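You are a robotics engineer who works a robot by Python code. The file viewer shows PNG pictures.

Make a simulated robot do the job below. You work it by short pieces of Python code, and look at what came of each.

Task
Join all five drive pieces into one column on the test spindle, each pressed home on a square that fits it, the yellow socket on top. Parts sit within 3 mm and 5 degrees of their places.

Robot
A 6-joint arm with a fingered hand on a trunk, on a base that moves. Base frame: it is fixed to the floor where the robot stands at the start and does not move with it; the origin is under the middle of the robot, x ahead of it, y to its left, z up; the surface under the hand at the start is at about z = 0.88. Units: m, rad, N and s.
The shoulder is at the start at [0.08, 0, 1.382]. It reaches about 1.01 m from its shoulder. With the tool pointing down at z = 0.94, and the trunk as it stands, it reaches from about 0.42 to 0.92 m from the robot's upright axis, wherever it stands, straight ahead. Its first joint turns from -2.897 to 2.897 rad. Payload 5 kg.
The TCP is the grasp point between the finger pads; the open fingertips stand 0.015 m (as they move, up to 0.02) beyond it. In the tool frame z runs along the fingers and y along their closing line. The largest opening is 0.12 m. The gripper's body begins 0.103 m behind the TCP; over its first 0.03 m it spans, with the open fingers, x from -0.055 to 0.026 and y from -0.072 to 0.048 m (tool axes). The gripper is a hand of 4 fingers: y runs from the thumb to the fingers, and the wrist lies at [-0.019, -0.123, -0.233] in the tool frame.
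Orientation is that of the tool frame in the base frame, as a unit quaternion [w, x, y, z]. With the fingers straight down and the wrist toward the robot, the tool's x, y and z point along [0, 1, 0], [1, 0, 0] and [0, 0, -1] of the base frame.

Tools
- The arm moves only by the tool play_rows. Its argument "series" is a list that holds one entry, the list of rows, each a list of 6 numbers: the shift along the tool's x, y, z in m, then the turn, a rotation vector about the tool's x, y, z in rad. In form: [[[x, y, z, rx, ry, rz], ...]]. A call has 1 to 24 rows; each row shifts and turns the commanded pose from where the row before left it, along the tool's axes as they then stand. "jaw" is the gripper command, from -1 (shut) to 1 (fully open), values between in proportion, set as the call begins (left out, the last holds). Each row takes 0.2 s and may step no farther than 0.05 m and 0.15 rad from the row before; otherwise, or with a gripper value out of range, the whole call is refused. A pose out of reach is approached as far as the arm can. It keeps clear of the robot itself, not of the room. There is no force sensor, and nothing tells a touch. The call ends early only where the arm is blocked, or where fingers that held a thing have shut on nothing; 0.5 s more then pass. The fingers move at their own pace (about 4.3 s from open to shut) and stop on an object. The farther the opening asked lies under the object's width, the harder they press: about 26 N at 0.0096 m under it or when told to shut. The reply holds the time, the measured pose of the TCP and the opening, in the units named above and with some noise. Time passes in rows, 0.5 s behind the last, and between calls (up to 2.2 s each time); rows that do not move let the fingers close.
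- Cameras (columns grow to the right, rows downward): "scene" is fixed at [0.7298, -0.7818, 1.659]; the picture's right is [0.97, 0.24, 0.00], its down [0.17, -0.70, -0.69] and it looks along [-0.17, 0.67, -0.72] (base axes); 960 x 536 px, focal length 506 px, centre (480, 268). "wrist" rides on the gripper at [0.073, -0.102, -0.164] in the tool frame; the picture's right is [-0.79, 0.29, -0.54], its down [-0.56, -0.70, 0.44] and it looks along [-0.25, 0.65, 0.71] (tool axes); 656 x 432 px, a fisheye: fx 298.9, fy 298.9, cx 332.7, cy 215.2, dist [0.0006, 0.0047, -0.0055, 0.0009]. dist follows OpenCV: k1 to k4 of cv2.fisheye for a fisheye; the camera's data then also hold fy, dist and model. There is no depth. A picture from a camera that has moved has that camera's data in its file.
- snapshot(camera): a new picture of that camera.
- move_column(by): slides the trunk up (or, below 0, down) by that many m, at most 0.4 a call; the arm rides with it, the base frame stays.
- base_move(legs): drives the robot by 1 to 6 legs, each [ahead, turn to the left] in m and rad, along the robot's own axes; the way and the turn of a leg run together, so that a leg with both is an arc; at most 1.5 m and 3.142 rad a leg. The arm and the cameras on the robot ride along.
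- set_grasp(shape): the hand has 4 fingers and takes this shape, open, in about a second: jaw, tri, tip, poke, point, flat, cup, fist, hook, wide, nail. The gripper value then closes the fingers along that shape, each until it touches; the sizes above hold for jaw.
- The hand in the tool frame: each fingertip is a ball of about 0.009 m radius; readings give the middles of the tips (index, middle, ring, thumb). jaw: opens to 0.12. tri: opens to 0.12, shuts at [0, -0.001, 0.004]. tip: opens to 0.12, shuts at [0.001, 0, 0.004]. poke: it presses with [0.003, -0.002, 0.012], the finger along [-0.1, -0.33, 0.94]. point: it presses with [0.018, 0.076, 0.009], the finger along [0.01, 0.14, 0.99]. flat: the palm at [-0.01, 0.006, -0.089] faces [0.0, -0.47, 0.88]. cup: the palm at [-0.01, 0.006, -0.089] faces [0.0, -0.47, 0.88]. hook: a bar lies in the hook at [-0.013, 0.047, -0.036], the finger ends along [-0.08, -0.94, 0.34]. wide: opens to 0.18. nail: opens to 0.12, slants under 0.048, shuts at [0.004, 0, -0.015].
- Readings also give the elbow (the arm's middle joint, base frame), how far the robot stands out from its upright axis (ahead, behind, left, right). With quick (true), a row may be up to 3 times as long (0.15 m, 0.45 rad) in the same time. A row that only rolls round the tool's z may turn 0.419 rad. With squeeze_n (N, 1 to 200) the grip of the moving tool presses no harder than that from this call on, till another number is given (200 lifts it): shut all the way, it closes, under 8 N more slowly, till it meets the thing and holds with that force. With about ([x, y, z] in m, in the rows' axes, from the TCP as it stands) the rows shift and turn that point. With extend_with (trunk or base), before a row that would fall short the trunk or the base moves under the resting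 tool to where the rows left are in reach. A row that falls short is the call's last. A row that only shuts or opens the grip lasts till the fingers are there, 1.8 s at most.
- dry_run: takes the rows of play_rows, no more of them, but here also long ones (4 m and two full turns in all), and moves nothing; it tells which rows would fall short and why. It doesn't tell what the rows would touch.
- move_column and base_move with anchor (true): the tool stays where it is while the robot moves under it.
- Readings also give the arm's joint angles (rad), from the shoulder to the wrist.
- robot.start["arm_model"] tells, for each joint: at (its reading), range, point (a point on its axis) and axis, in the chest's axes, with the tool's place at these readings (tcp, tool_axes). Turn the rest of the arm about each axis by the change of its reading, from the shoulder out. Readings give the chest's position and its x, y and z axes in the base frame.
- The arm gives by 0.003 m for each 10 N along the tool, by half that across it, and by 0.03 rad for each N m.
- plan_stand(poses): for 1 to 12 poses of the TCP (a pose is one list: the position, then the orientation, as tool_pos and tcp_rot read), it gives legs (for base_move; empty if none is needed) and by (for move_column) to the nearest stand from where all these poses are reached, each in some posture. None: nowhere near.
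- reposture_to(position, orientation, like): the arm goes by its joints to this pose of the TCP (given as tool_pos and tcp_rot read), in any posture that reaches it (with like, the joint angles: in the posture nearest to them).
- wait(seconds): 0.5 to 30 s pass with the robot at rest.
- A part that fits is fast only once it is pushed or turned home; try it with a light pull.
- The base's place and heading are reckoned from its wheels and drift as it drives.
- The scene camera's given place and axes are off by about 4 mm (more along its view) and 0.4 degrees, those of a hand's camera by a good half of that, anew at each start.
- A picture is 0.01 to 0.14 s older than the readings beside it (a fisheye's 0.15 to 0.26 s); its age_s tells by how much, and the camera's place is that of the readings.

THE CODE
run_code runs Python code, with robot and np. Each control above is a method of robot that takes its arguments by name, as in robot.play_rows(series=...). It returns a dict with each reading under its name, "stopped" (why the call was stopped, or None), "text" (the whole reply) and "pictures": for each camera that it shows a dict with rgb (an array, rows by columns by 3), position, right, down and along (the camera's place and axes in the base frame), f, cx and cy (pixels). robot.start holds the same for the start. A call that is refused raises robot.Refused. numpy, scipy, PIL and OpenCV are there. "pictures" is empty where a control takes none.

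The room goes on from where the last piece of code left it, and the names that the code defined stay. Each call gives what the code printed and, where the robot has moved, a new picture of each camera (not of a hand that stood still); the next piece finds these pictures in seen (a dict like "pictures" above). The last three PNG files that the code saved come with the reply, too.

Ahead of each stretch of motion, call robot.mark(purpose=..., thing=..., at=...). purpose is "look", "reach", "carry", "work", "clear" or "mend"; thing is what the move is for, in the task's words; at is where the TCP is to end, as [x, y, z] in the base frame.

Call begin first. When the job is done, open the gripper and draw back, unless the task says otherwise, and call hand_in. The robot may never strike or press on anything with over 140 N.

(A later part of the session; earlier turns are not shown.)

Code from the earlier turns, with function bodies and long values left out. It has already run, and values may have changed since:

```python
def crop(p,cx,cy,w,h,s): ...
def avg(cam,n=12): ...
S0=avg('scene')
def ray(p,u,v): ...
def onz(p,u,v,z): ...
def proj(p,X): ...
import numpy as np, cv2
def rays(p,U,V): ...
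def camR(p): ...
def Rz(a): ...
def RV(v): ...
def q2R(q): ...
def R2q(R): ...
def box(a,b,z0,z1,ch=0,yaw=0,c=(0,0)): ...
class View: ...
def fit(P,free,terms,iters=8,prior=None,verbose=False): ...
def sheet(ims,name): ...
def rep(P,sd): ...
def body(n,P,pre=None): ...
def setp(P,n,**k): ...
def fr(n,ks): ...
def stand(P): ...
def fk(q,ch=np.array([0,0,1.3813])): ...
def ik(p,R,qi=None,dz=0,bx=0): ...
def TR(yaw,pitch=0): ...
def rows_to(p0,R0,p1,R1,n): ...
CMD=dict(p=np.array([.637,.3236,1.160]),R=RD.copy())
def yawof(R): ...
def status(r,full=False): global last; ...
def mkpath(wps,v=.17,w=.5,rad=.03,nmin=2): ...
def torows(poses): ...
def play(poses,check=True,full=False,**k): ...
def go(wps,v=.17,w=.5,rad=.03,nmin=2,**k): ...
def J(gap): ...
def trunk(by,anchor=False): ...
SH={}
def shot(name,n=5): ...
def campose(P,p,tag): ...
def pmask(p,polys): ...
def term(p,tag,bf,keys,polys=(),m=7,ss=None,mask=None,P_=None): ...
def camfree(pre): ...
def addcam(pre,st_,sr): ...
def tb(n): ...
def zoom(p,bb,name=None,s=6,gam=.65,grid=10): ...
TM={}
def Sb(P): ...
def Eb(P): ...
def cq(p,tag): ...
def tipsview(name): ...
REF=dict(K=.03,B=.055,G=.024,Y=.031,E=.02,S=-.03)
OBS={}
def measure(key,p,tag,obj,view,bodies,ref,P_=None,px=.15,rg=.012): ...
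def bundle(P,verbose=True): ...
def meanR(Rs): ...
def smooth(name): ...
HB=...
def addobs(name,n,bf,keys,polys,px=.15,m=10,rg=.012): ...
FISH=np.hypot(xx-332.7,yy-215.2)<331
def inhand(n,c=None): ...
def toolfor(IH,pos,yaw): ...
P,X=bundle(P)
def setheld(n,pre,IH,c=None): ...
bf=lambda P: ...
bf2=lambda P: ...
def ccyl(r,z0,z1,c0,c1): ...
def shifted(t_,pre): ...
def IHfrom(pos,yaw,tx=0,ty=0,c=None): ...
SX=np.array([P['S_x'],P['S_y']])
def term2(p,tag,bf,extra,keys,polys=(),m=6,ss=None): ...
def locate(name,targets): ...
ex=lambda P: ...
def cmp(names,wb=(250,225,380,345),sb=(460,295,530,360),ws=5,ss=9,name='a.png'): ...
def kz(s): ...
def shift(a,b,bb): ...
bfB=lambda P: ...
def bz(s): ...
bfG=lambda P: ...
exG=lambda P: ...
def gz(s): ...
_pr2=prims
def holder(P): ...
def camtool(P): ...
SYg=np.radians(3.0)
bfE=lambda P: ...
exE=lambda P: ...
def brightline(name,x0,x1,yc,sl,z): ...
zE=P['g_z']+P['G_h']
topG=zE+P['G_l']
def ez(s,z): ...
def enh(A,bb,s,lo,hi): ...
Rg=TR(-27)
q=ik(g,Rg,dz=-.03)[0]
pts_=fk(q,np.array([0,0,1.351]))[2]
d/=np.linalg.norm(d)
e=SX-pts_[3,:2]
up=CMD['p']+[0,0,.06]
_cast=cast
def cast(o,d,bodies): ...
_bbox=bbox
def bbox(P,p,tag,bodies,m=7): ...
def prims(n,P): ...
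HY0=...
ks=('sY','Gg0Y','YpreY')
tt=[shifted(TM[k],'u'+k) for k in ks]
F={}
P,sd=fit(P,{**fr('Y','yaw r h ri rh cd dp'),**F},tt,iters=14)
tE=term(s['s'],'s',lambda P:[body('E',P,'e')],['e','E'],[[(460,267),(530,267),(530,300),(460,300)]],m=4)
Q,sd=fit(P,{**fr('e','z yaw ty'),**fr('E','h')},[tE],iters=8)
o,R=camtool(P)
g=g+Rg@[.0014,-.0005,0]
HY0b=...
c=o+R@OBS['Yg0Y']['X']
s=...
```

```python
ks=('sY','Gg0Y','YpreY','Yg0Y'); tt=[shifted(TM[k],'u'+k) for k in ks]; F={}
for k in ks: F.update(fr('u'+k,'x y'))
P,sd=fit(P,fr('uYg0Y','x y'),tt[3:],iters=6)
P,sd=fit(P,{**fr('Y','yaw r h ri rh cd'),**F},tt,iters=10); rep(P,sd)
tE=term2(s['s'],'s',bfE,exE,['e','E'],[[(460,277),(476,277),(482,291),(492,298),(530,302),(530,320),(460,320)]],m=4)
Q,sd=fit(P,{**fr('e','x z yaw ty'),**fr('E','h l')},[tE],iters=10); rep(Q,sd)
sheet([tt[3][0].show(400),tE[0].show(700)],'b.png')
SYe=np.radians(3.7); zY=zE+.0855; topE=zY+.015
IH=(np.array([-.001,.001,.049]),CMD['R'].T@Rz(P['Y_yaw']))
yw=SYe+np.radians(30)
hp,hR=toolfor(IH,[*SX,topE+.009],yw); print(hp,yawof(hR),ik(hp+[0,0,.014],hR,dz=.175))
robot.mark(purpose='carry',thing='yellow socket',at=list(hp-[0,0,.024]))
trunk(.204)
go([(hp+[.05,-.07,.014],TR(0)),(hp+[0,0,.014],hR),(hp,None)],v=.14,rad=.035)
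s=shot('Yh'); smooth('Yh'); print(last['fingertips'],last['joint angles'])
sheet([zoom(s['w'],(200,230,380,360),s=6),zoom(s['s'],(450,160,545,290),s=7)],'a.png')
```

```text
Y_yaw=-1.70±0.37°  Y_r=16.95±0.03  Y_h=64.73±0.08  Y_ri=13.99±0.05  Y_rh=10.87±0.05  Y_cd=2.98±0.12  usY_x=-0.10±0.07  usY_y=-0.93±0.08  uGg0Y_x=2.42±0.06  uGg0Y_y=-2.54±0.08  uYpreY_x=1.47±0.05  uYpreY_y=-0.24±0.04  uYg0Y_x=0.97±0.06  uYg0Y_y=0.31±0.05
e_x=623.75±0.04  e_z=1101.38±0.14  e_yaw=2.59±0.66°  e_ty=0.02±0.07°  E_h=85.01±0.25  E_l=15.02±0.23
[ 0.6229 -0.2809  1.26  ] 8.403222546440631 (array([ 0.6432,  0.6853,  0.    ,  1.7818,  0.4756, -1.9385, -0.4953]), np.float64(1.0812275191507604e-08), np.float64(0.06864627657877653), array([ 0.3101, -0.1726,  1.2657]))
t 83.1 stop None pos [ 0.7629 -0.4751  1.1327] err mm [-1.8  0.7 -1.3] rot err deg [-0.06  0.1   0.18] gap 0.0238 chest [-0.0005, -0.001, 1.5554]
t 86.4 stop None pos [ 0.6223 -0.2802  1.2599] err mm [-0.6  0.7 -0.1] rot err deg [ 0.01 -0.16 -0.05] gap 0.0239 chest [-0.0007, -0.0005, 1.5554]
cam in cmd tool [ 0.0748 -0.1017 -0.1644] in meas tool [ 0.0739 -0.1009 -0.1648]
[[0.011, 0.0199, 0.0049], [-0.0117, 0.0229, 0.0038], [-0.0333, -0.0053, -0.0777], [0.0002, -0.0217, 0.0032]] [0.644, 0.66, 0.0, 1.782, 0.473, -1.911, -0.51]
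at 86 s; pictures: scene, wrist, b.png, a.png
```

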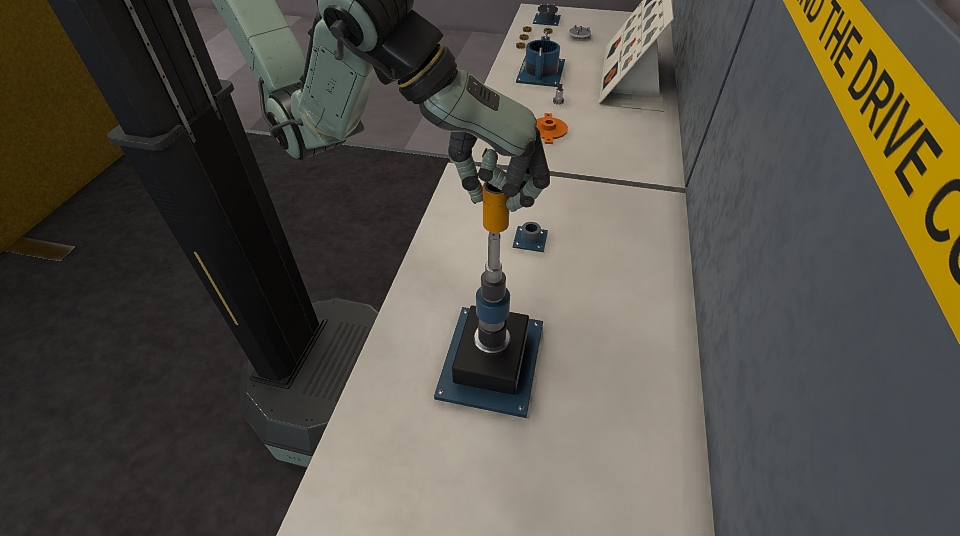

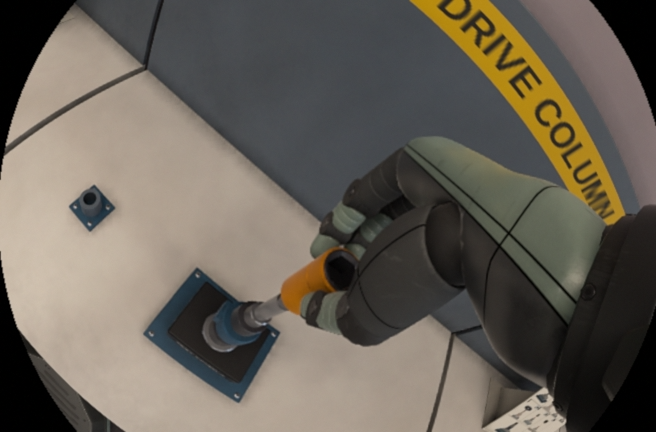

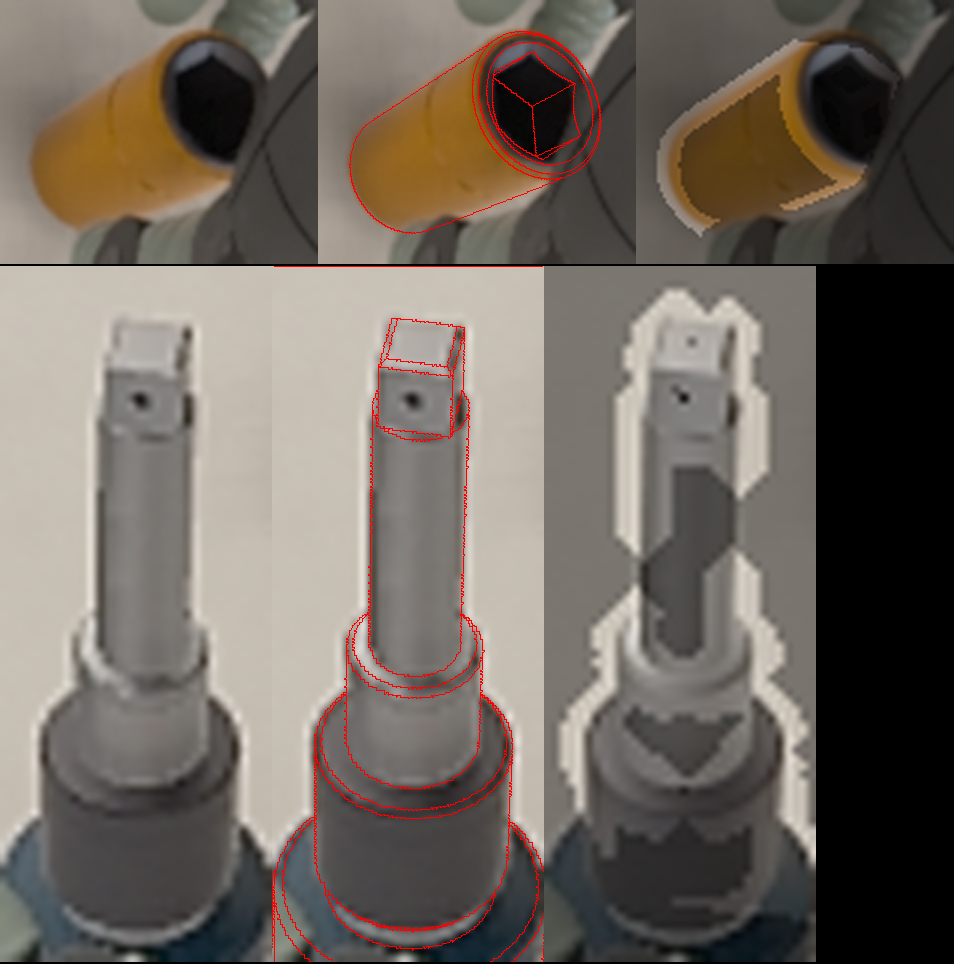

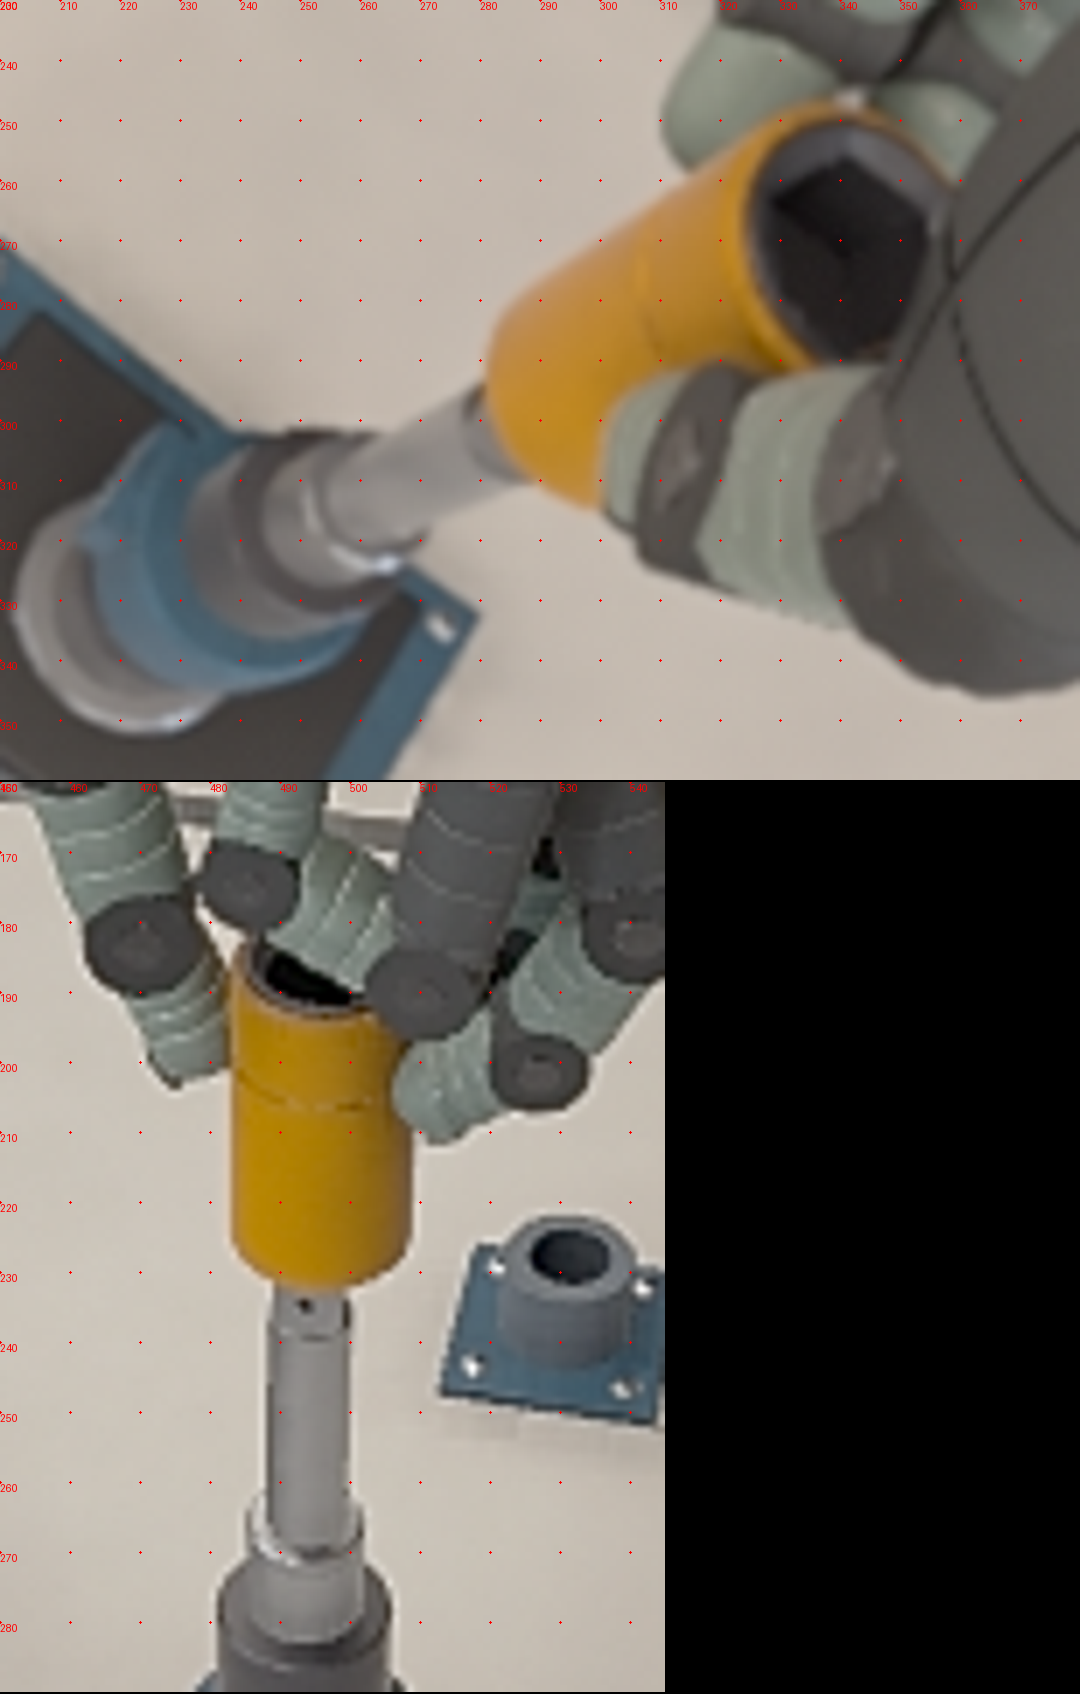

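```python
HY=HB[:-2]+[(340,338),(305,326),(298,315),(298,301),(304,292),(318,288),(330,290),(345,287),(352,275),(354,264),(355,258),(347,252),(338,250),(328,253),(316,262),(307,252),(312,232)]
COLM=[(208,328),(214,312),(226,298),(250,298),(275,290),(360,250),(360,330),(290,318),(268,330),(255,345),(225,349),(213,342)]
def locsh(name,H):
    s=SH[name]; addobs(name,'S',Sb,['S'],[H,COLM])
    try:
        t_=term(s['w'],name,lambda P:Eb(P)[1:],['H'],m=8,mask=FISH); measure(name+'E',s['w'],name,'E',t_[0],Eb(P)[1:],X['E'])
    except Exception as e: print('no holder')
    locate(name,X)
locsh('Yh',HY)
setp(P,'e',x=.6238,y=SX[1],z=zE,yaw=np.radians(3.3),tx=0,ty=0); P['E_h']=.0853;P['E_l']=.015
setheld('Y','y',IH)
bfY=lambda P:[body('E',P,'e'),body('Y',P,'y')]
exY=lambda P:[body('G',P,'g')]+exE(P)
tw=term2(s['w'],'Yh',bfY,exY,['e','y','E'],[HY],ss=4,m=7)
MY=np.array([(460,140),(460,204),(482,204),(484,183),(490,187),(501,190),(504,196),(507,199),(505,205),(508,212),(530,213),(530,140)])
ts=term2(s['s'],'s',bfY,exY,['e','y','E'],[MY,[(511,220),(511,255),(550,255),(550,220)]],m=5)
P,sd=fit(P,{**fr('y','x y z yaw tx ty'),**fr('nYh','x y')},[tw,ts],iters=12); rep(P,sd); print([t_[0].rms for t_ in (tw,ts)])
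Q,sd=fit(P,{**fr('y','x y z yaw tx ty'),**fr('e','x y tx ty'),**fr('E','h'),**fr('nYh','x y')},[tw,ts,tE],iters=12); rep(Q,sd); print([t_[0].rms for t_ in (tw,ts)])
b=body('E',Q,'e'); print('top',b[0]+b[1]@[0,0,Q['E_h']+Q['E_l']])
sheet([t_[0].show(560) for t_ in(tw,ts)],'a.png')
```

```text
YhS {'a': np.float64(-1.35), 'b': np.float64(2.5), 'd': np.float64(2.52)} 5.9
YhE {'a': np.float64(-2.1), 'b': np.float64(-1.51), 'd': np.float64(7.59)} 5.5
shot [0.931  0.0538 0.1305] [ 0.0436  0.1703 -0.1465] 4.741697126309772
y_x=625.80±0.05  y_y=-283.46±0.07  y_z=1209.06±0.08  y_yaw=33.75±1.10°  y_tx=-0.31±0.14°  y_ty=-0.08±0.12°  nYh_x=0.38±0.05  nYh_y=0.55±0.03
[np.float64(5.543953958698873), np.float64(10.3597900274922)]
y_x=625.81±0.05  y_y=-283.55±0.08  y_z=1209.05±0.08  y_yaw=33.59±1.08°  y_tx=-0.33±0.14°  y_ty=-0.07±0.12°  e_x=623.78±0.04  e_y=-281.89±0.07  e_tx=-0.01±0.09°  e_ty=0.04±0.06°  E_h=85.25±0.11  nYh_x=0.45±0.08  nYh_y=0.59±0.04
[np.float64(5.530269613137521), np.float64(10.035208688126474)]
top [ 0.6239 -0.2819  1.2018]
at 86 s; pictures: a.png
```

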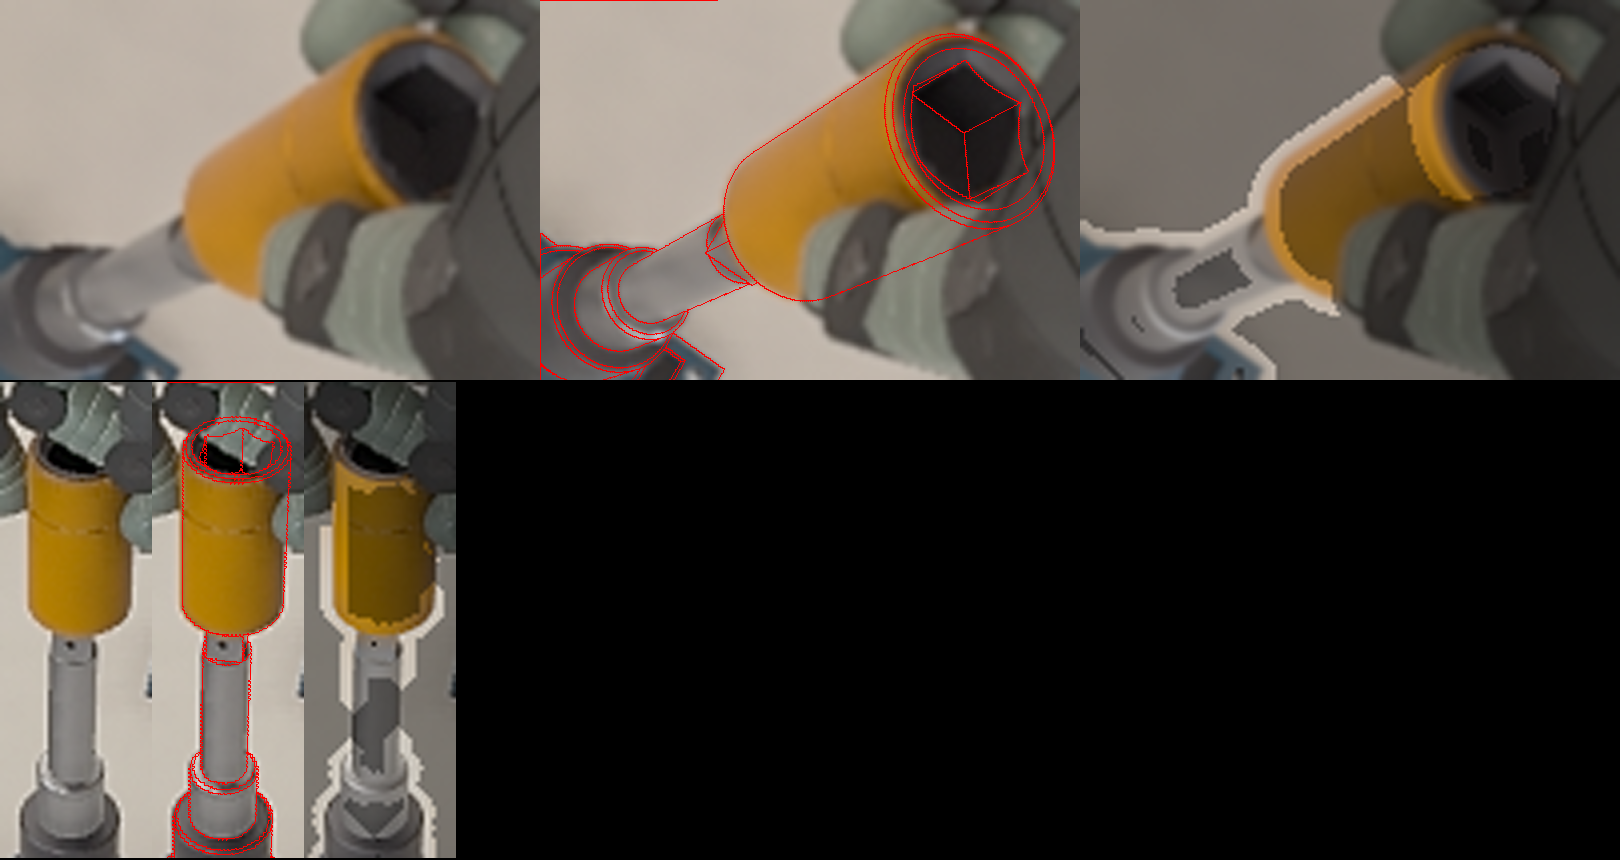

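```python
IH=IHfrom([.6258,-.2835,1.20905],33.6,-.3,-.07); print(IH[0])
EX=np.array([.62385,-.28185]); topE=1.2018; zY=topE-.015; SYe=np.radians(3.3); yw=SYe+np.radians(30)
robot.mark(purpose='work',thing='yellow socket',at=list(toolfor(IH,[*EX,zY],yw)[0]))
go([toolfor(IH,[*EX,topE+.003],yw),toolfor(IH,[*EX,topE-.003],yw)],v=.02,nmin=3,rad=.001)
s=shot('Yi'); smooth('Yi'); print(last['fingertips'])
def yfit(name,dy,z0=None,M=None):
    s=SH[name]; locsh(name,HY); setheld('Y','y',IH)
    if z0: P['y_z']=z0
    tw=term2(s['w'],name,bfY,exY,['e','y','E'],[HY],ss=3,m=7)
    ts=term2(s['s'],'s',bfY,exY,['e','y','E'],[MY+[-1,dy] if M is None else M,[(511,220),(511,255),(550,255),(550,220)]],m=5,ss=4)
    Q,sd=fit(P,{**fr('y','x y z yaw tx ty'),**fr('n'+name,'x y')},[tw,ts],iters=12); rep(Q,sd); print([t_[0].rms for t_ in (tw,ts)])
    sheet([t_[0].show(560) for t_ in(tw,ts)],'a.png'); return Q
Q=yfit('Yi',5,topE-.0015)
```

```text
[-0.003   0.0025  0.051 ]
t 88.5 stop None pos [ 0.6211 -0.2787  1.248 ] err mm [ 0.1  0.8 -1.8] rot err deg [ 0.2  -0.2  -0.24] gap 0.0237 chest [-0.0005, -0.0006, 1.5554]
cam in cmd tool [ 0.0743 -0.1023 -0.1639] in meas tool [ 0.0735 -0.1021 -0.1658]
[[0.011, 0.0199, 0.0049], [-0.0117, 0.0229, 0.0038], [-0.0333, -0.0053, -0.0777], [0.0002, -0.0217, 0.0032]]
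YiS {'a': np.float64(-1.19), 'b': np.float64(1.05), 'd': np.float64(3.82)} 5.2
YiE {'a': np.float64(-1.18), 'b': np.float64(-0.37), 'd': np.float64(8.09)} 5.3
shot [ 0.9574  0.0403 -0.5544] [-0.0208  0.0983  0.0014] 3.6708119637518877
y_x=623.65±0.06  y_y=-281.60±0.07  y_z=1198.58±0.09  y_yaw=33.97±0.84°  y_tx=-0.10±0.13°  y_ty=0.17±0.13°  nYi_x=0.86±0.06  nYi_y=0.25±0.04
[np.float64(5.377228091156879), np.float64(11.731457495026953)]
at 89 s; pictures: scene, wrist, a.png
```

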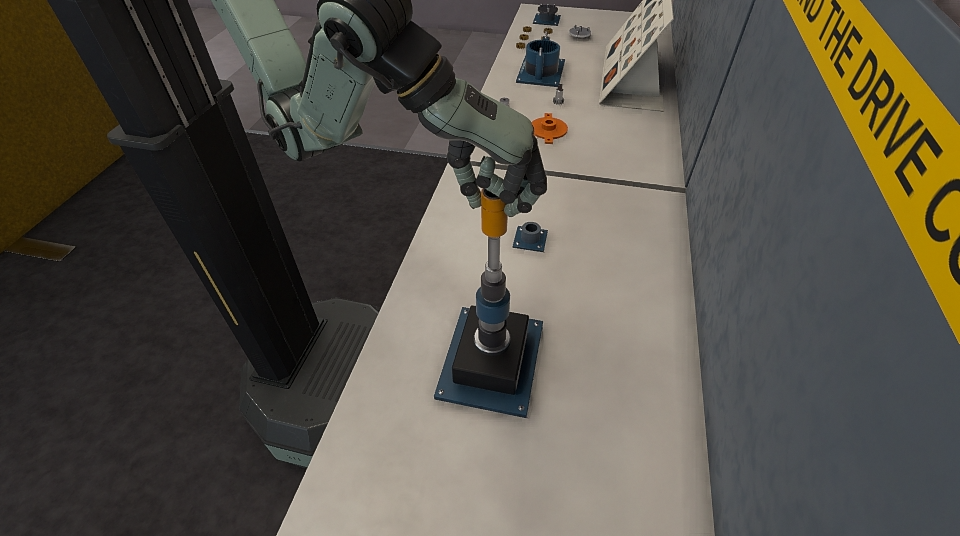

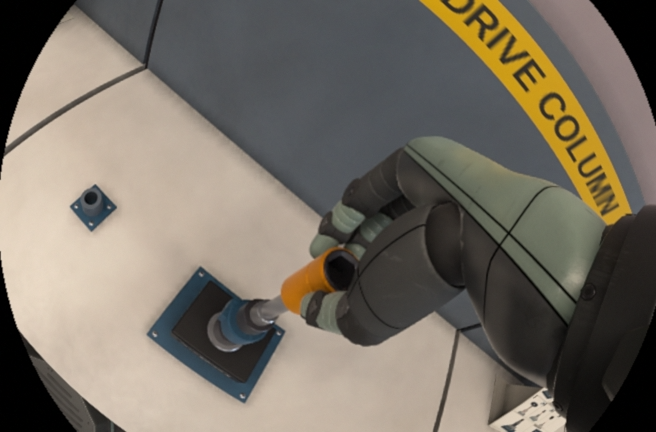

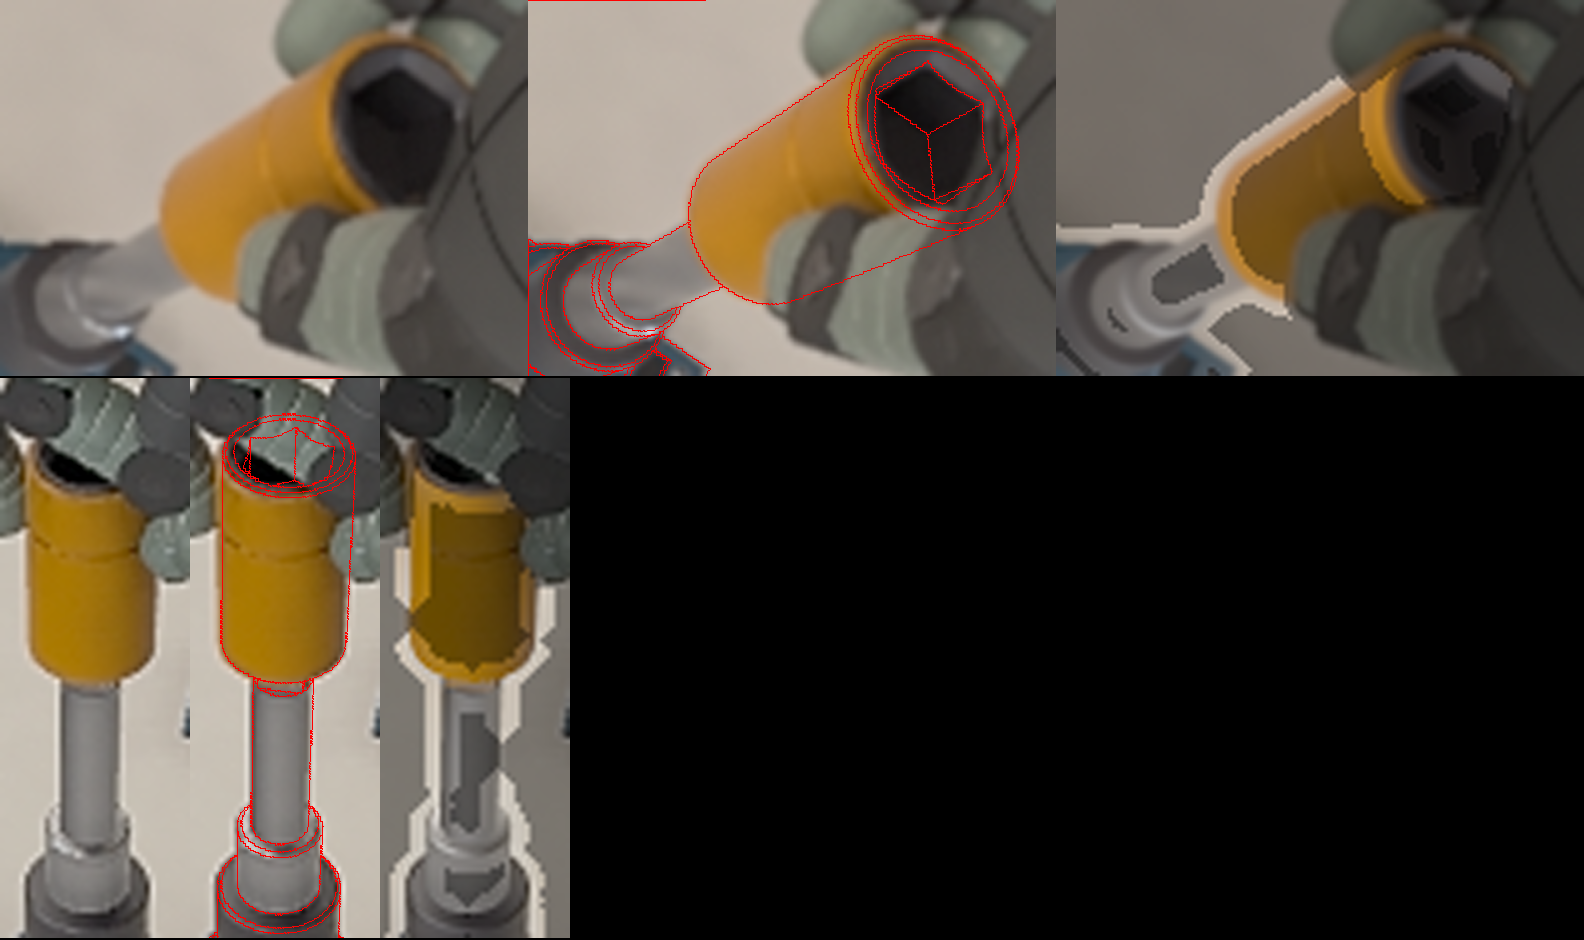

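```python
go([toolfor(IH,[*EX,topE-.006],yw)],v=.02,nmin=2)
s=shot('Yj'); smooth('Yj'); print(last['fingertips'])
print(shift(SH['Yi']['s'],s['s'],(478,224,511,242)), shift(SH['Yi']['w'],s['w'],(305,250,350,288)))
Q=yfit('Yj',6,topE-.0045)
```

```text
t 89.2 stop None pos [ 0.6199 -0.2786  1.2486] err mm [-1.1  0.9  1.8] rot err deg [ 0.28 -0.27 -0.24] gap 0.0237 chest [-0.0005, -0.0005, 1.5554]
cam in cmd tool [ 0.0732 -0.1027 -0.1662] in meas tool [ 0.0724 -0.1012 -0.1646]
[[0.011, 0.0199, 0.0049], [-0.0117, 0.0229, 0.0038], [-0.0333, -0.0053, -0.0777], [0.0002, -0.0217, 0.0032]]
(array([-0.12,  0.72]), 0.992) (array([-0.06,  0.05]), 0.999)
YjS {'a': np.float64(-0.6), 'b': np.float64(0.93), 'd': np.float64(3.01)} 5.2
YjE {'a': np.float64(-1.22), 'b': np.float64(-0.1), 'd': np.float64(6.73)} 4.9
shot [ 0.6164 -0.048  -0.2222] [-0.0001  0.0907  0.0148] 1.9893093270022641
y_x=623.57±0.06  y_y=-281.67±0.07  y_z=1196.83±0.08  y_yaw=32.97±0.94°  y_tx=-0.20±0.14°  y_ty=-0.03±0.15°  nYj_x=0.24±0.06  nYj_y=0.26±0.04
[np.float64(5.0806186872304755), np.float64(10.881573978193106)]
at 89 s; pictures: scene, wrist, a.png
```

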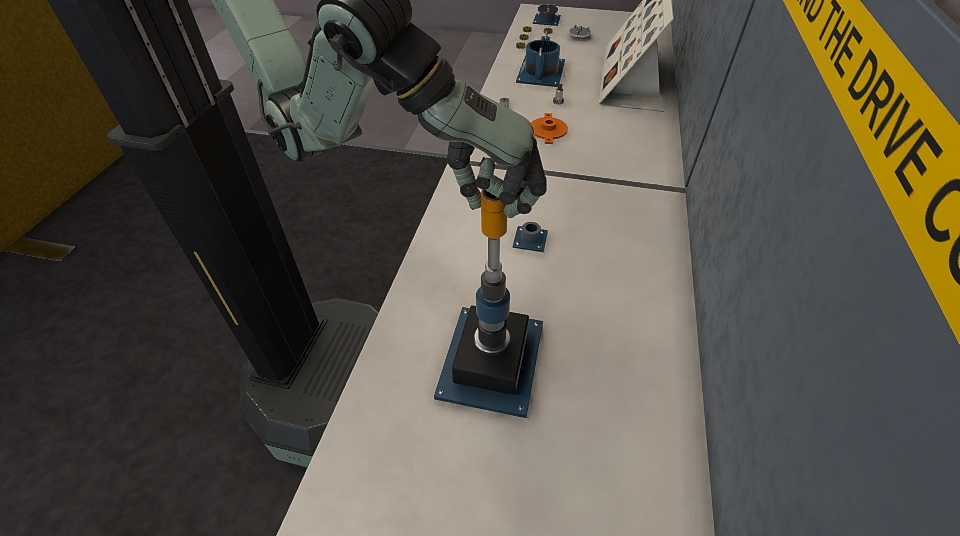

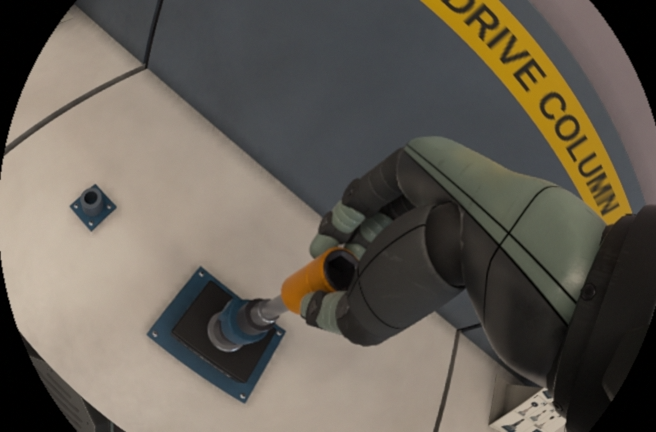

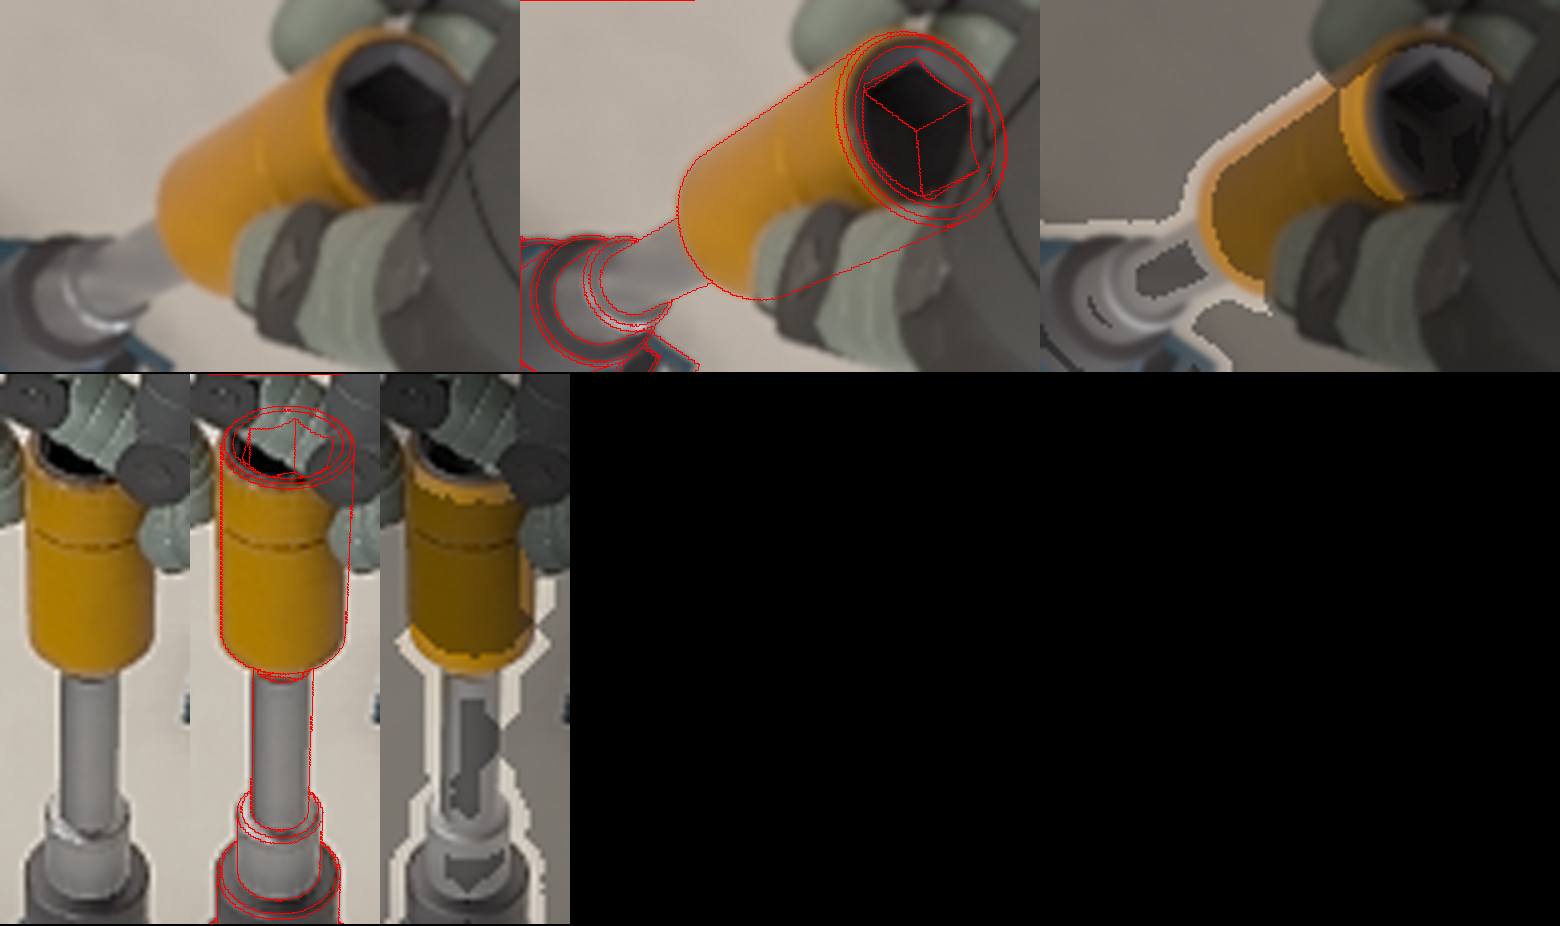

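```python
s=shot('Yk'); smooth('Yk')
print(shift(SH['Yj']['s'],s['s'],(478,224,511,242)),shift(SH['Yi']['s'],s['s'],(478,195,511,242)),shift(SH['Yh']['s'],SH['Yi']['s'],(440,90,550,210)),shift(SH['Yi']['s'],s['s'],(440,90,550,210)))
q=cq(S0,'s'); print(proj(q,[*EX,1.2])-proj(q,[*EX,1.201]),proj(q,[*EX,1.29])-proj(q,[*EX,1.291]))
Ps=dict(P)
setp(P,'e',x=SX[0],y=SX[1],z=topG-.005,yaw=SYg,tx=0,ty=0)
ts=term2(SH['Ei']['s'],'s',bfE,exE,['e','g'],[np.array([(460,160),(460,236),(489,236),(489,243),(494,248),(520,248),(520,160)])+[1,8]],m=5)
Q,sd=fit(P,fr('e','x z ty'),[ts],iters=8); rep(Q,sd); print(topG-.005); P=Ps
```

```text
cam in cmd tool [ 0.0732 -0.1027 -0.1662] in meas tool [ 0.0724 -0.1012 -0.1646]
(array([ 0., -0.]), 1.0) (array([-0.21,  0.85]), 0.989) (array([-2.43,  6.73]), 0.862) (array([-0.43,  0.87]), 0.97)
[-0.0133  0.5495] [-0.0162  0.6708]
e_x=623.78±0.11  e_z=1111.44±0.10  e_ty=-0.66±0.27°
1.1114411546511425
at 89 s; pictures: none, as the robot has not moved
```

```python
go([toolfor(IH,[*EX,topE-.0095],yw)],v=.02,nmin=2)
s=shot('Yl'); smooth('Yl'); print(last['fingertips'])
print(shift(SH['Yk']['s'],s['s'],(478,200,511,242)), shift(SH['Yk']['w'],s['w'],(305,250,350,288)))
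d=shift(SH['Yk']['s'],s['s'],(478,200,511,242))[0][1]
Q=yfit('Yl',6+int(round(d)),1.197-d/550)
```

```text
t 90.1 stop None pos [ 0.6198 -0.2796  1.2437] err mm [-1.2 -0.1  0.4] rot err deg [ 0.28 -0.27 -0.24] gap 0.0237 chest [-0.0005, -0.0005, 1.5554]
cam in cmd tool [ 0.0735 -0.1028 -0.1647] in meas tool [ 0.0737 -0.101  -0.1645]
[[0.011, 0.0199, 0.0049], [-0.0117, 0.0229, 0.0038], [-0.0333, -0.0053, -0.0777], [0.0002, -0.0217, 0.0032]]
(array([0.06, 2.39]), 0.988) (array([0.33, 0.13]), 0.998)
YlS {'a': np.float64(-0.23), 'b': np.float64(0.99), 'd': np.float64(3.52)} 5.3
YlE {'a': np.float64(-0.91), 'b': np.float64(0.39), 'd': np.float64(8.8)} 5.3
shot [ 0.7348 -0.1808 -0.4151] [0.0449 0.0609 0.0019] 2.9467268086279526
y_x=623.67±0.06  y_y=-281.74±0.07  y_z=1192.54±0.08  y_yaw=33.66±0.84°  y_tx=0.12±0.13°  y_ty=0.12±0.14°  nYl_x=0.47±0.06  nYl_y=-0.01±0.04
[np.float64(5.442212080843968), np.float64(10.78709032193453)]
at 90 s; pictures: scene, wrist, a.png
```

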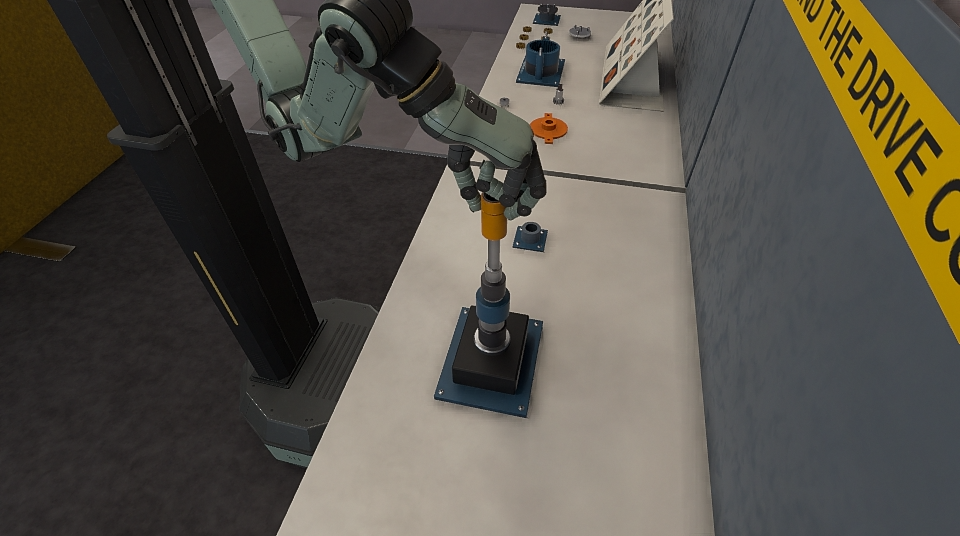

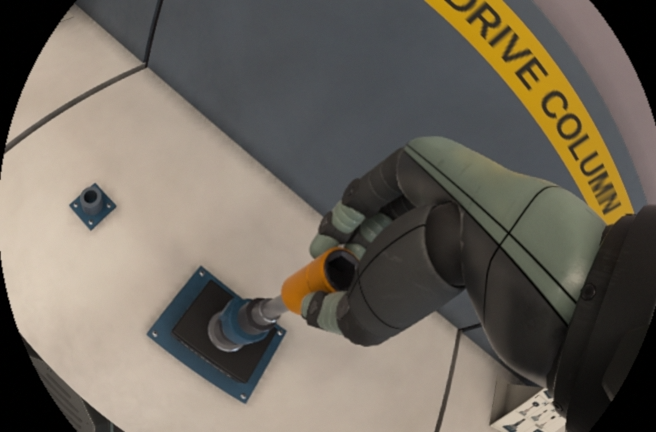

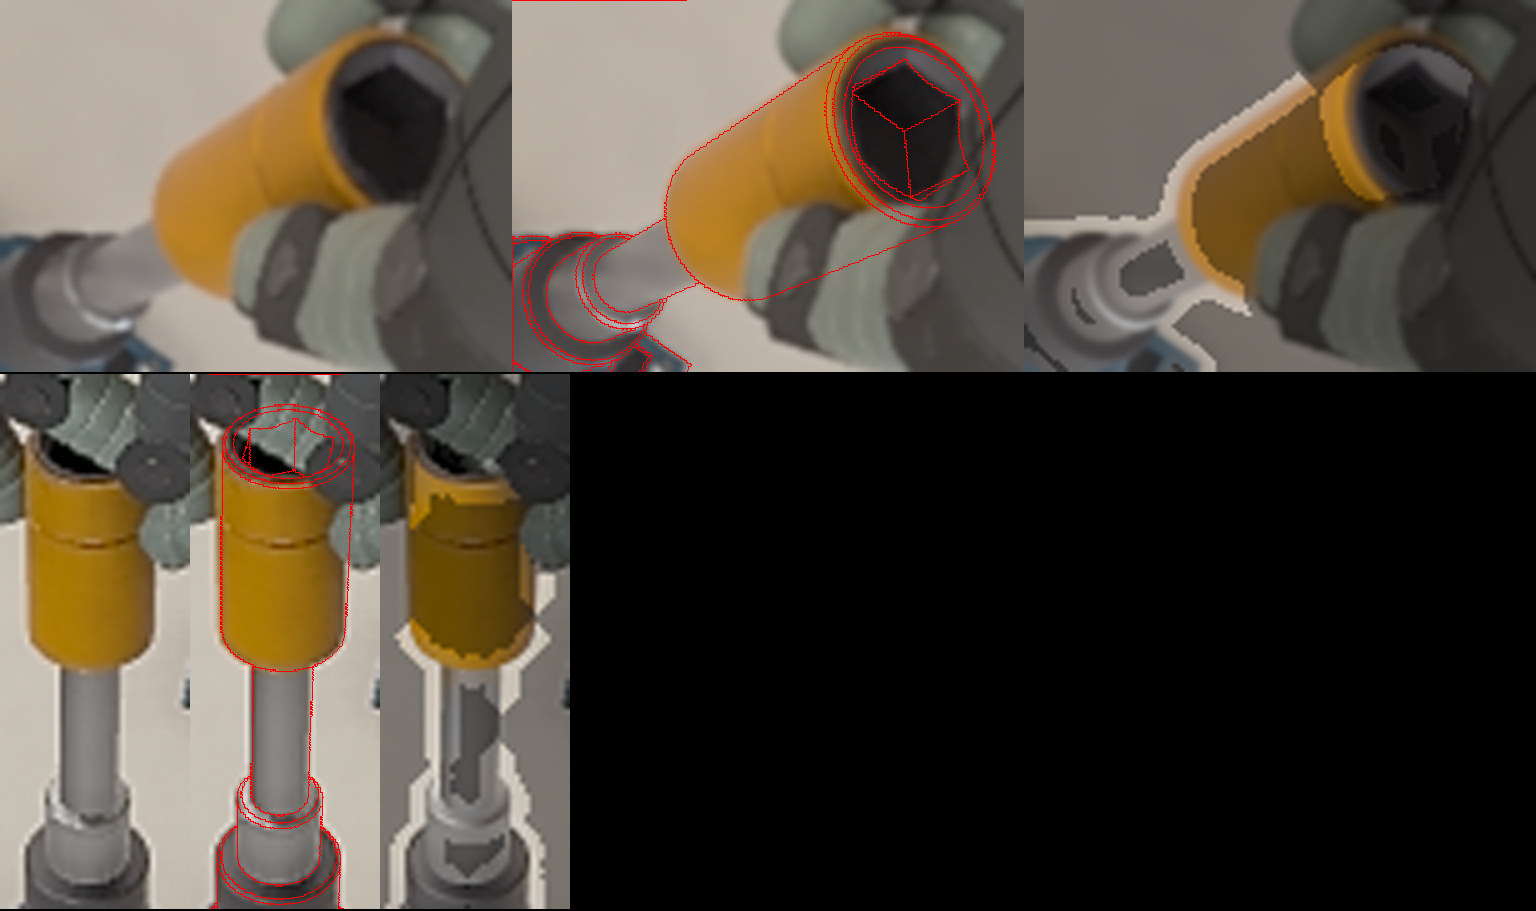

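```python
go([toolfor(IH,[*EX,zY-.0065],yw)],v=.02,nmin=3)
s=shot('Yp'); smooth('Yp'); print(last['fingertips'],zY)
Q=yfit('Yp',12,zY)
if abs(Q['y_z']-zY)<.0013 and last['tool_pos'][2]-CMD['p'][2]>.003:
    go([toolfor(IH,[*EX,Q['y_z']+.0026],yw)],v=.02,nmin=4)
    s=shot('Yt'); smooth('Yt')
    print(shift(SH['Yp']['s'],s['s'],(484,215,505,250)), shift(SH['Yp']['w'],s['w'],(305,250,350,288)))
    Q=yfit('Yt',12,zY)
```

```text
t 91.5 stop None pos [ 0.6209 -0.2776  1.2372] err mm [-0.1  1.9  5.9] rot err deg [ 0.06 -0.53 -0.24] gap 0.0238 chest [0.0005, 0.0001, 1.5553]
cam in cmd tool [ 0.0766 -0.1023 -0.1694] in meas tool [ 0.0742 -0.1013 -0.1645]
[[0.011, 0.0199, 0.0049], [-0.0117, 0.0229, 0.0038], [-0.0333, -0.0053, -0.0777], [0.0002, -0.0217, 0.0032]] 1.1868
YpS {'a': np.float64(-1.58), 'b': np.float64(1.69), 'd': np.float64(5.05)} 5.3
YpE {'a': np.float64(-1.36), 'b': np.float64(0.3), 'd': np.float64(11.17)} 5.3
shot [ 1.8866 -0.0764 -1.4209] [0.0078 0.1111 0.0203] 11.869204126021621
y_x=623.50±0.06  y_y=-281.67±0.07  y_z=1186.72±0.09  y_yaw=35.01±0.83°  y_tx=-0.04±0.14°  y_ty=0.41±0.15°  nYp_x=1.78±0.05  nYp_y=0.38±0.04
[np.float64(4.885846767686635), np.float64(11.053413443670852)]
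t 92.3 stop None pos [ 0.6195 -0.2793  1.239 ] err mm [-1.5  0.2 -1.3] rot err deg [ 0.18 -0.03 -0.4 ] gap 0.024 chest [0.0018, -0.0005, 1.5561]
cam in cmd tool [ 0.0737 -0.1012 -0.1627] in meas tool [ 0.0731 -0.1001 -0.1639]
(array([0.03, 0.09]), 0.996) (array([-0.38,  0.19]), 0.998)
YtS {'a': np.float64(-0.38), 'b': np.float64(1.0), 'd': np.float64(1.61)} 5.5
YtE {'a': np.float64(-1.49), 'b': np.float64(-0.65), 'd': np.float64(8.17)} 5.2
shot [0.1564 0.0011 0.4205] [ 0.001   0.1101 -0.0183] 2.475067543647182
y_x=623.57±0.06  y_y=-281.65±0.07  y_z=1186.68±0.08  y_yaw=33.74±0.96°  y_tx=0.16±0.14°  y_ty=0.50±0.14°  nYt_x=-0.32±0.05  nYt_y=0.42±0.04
[np.float64(5.308540809648261), np.float64(11.610407882455224)]
at 92 s; pictures: scene, wrist, a.png
```

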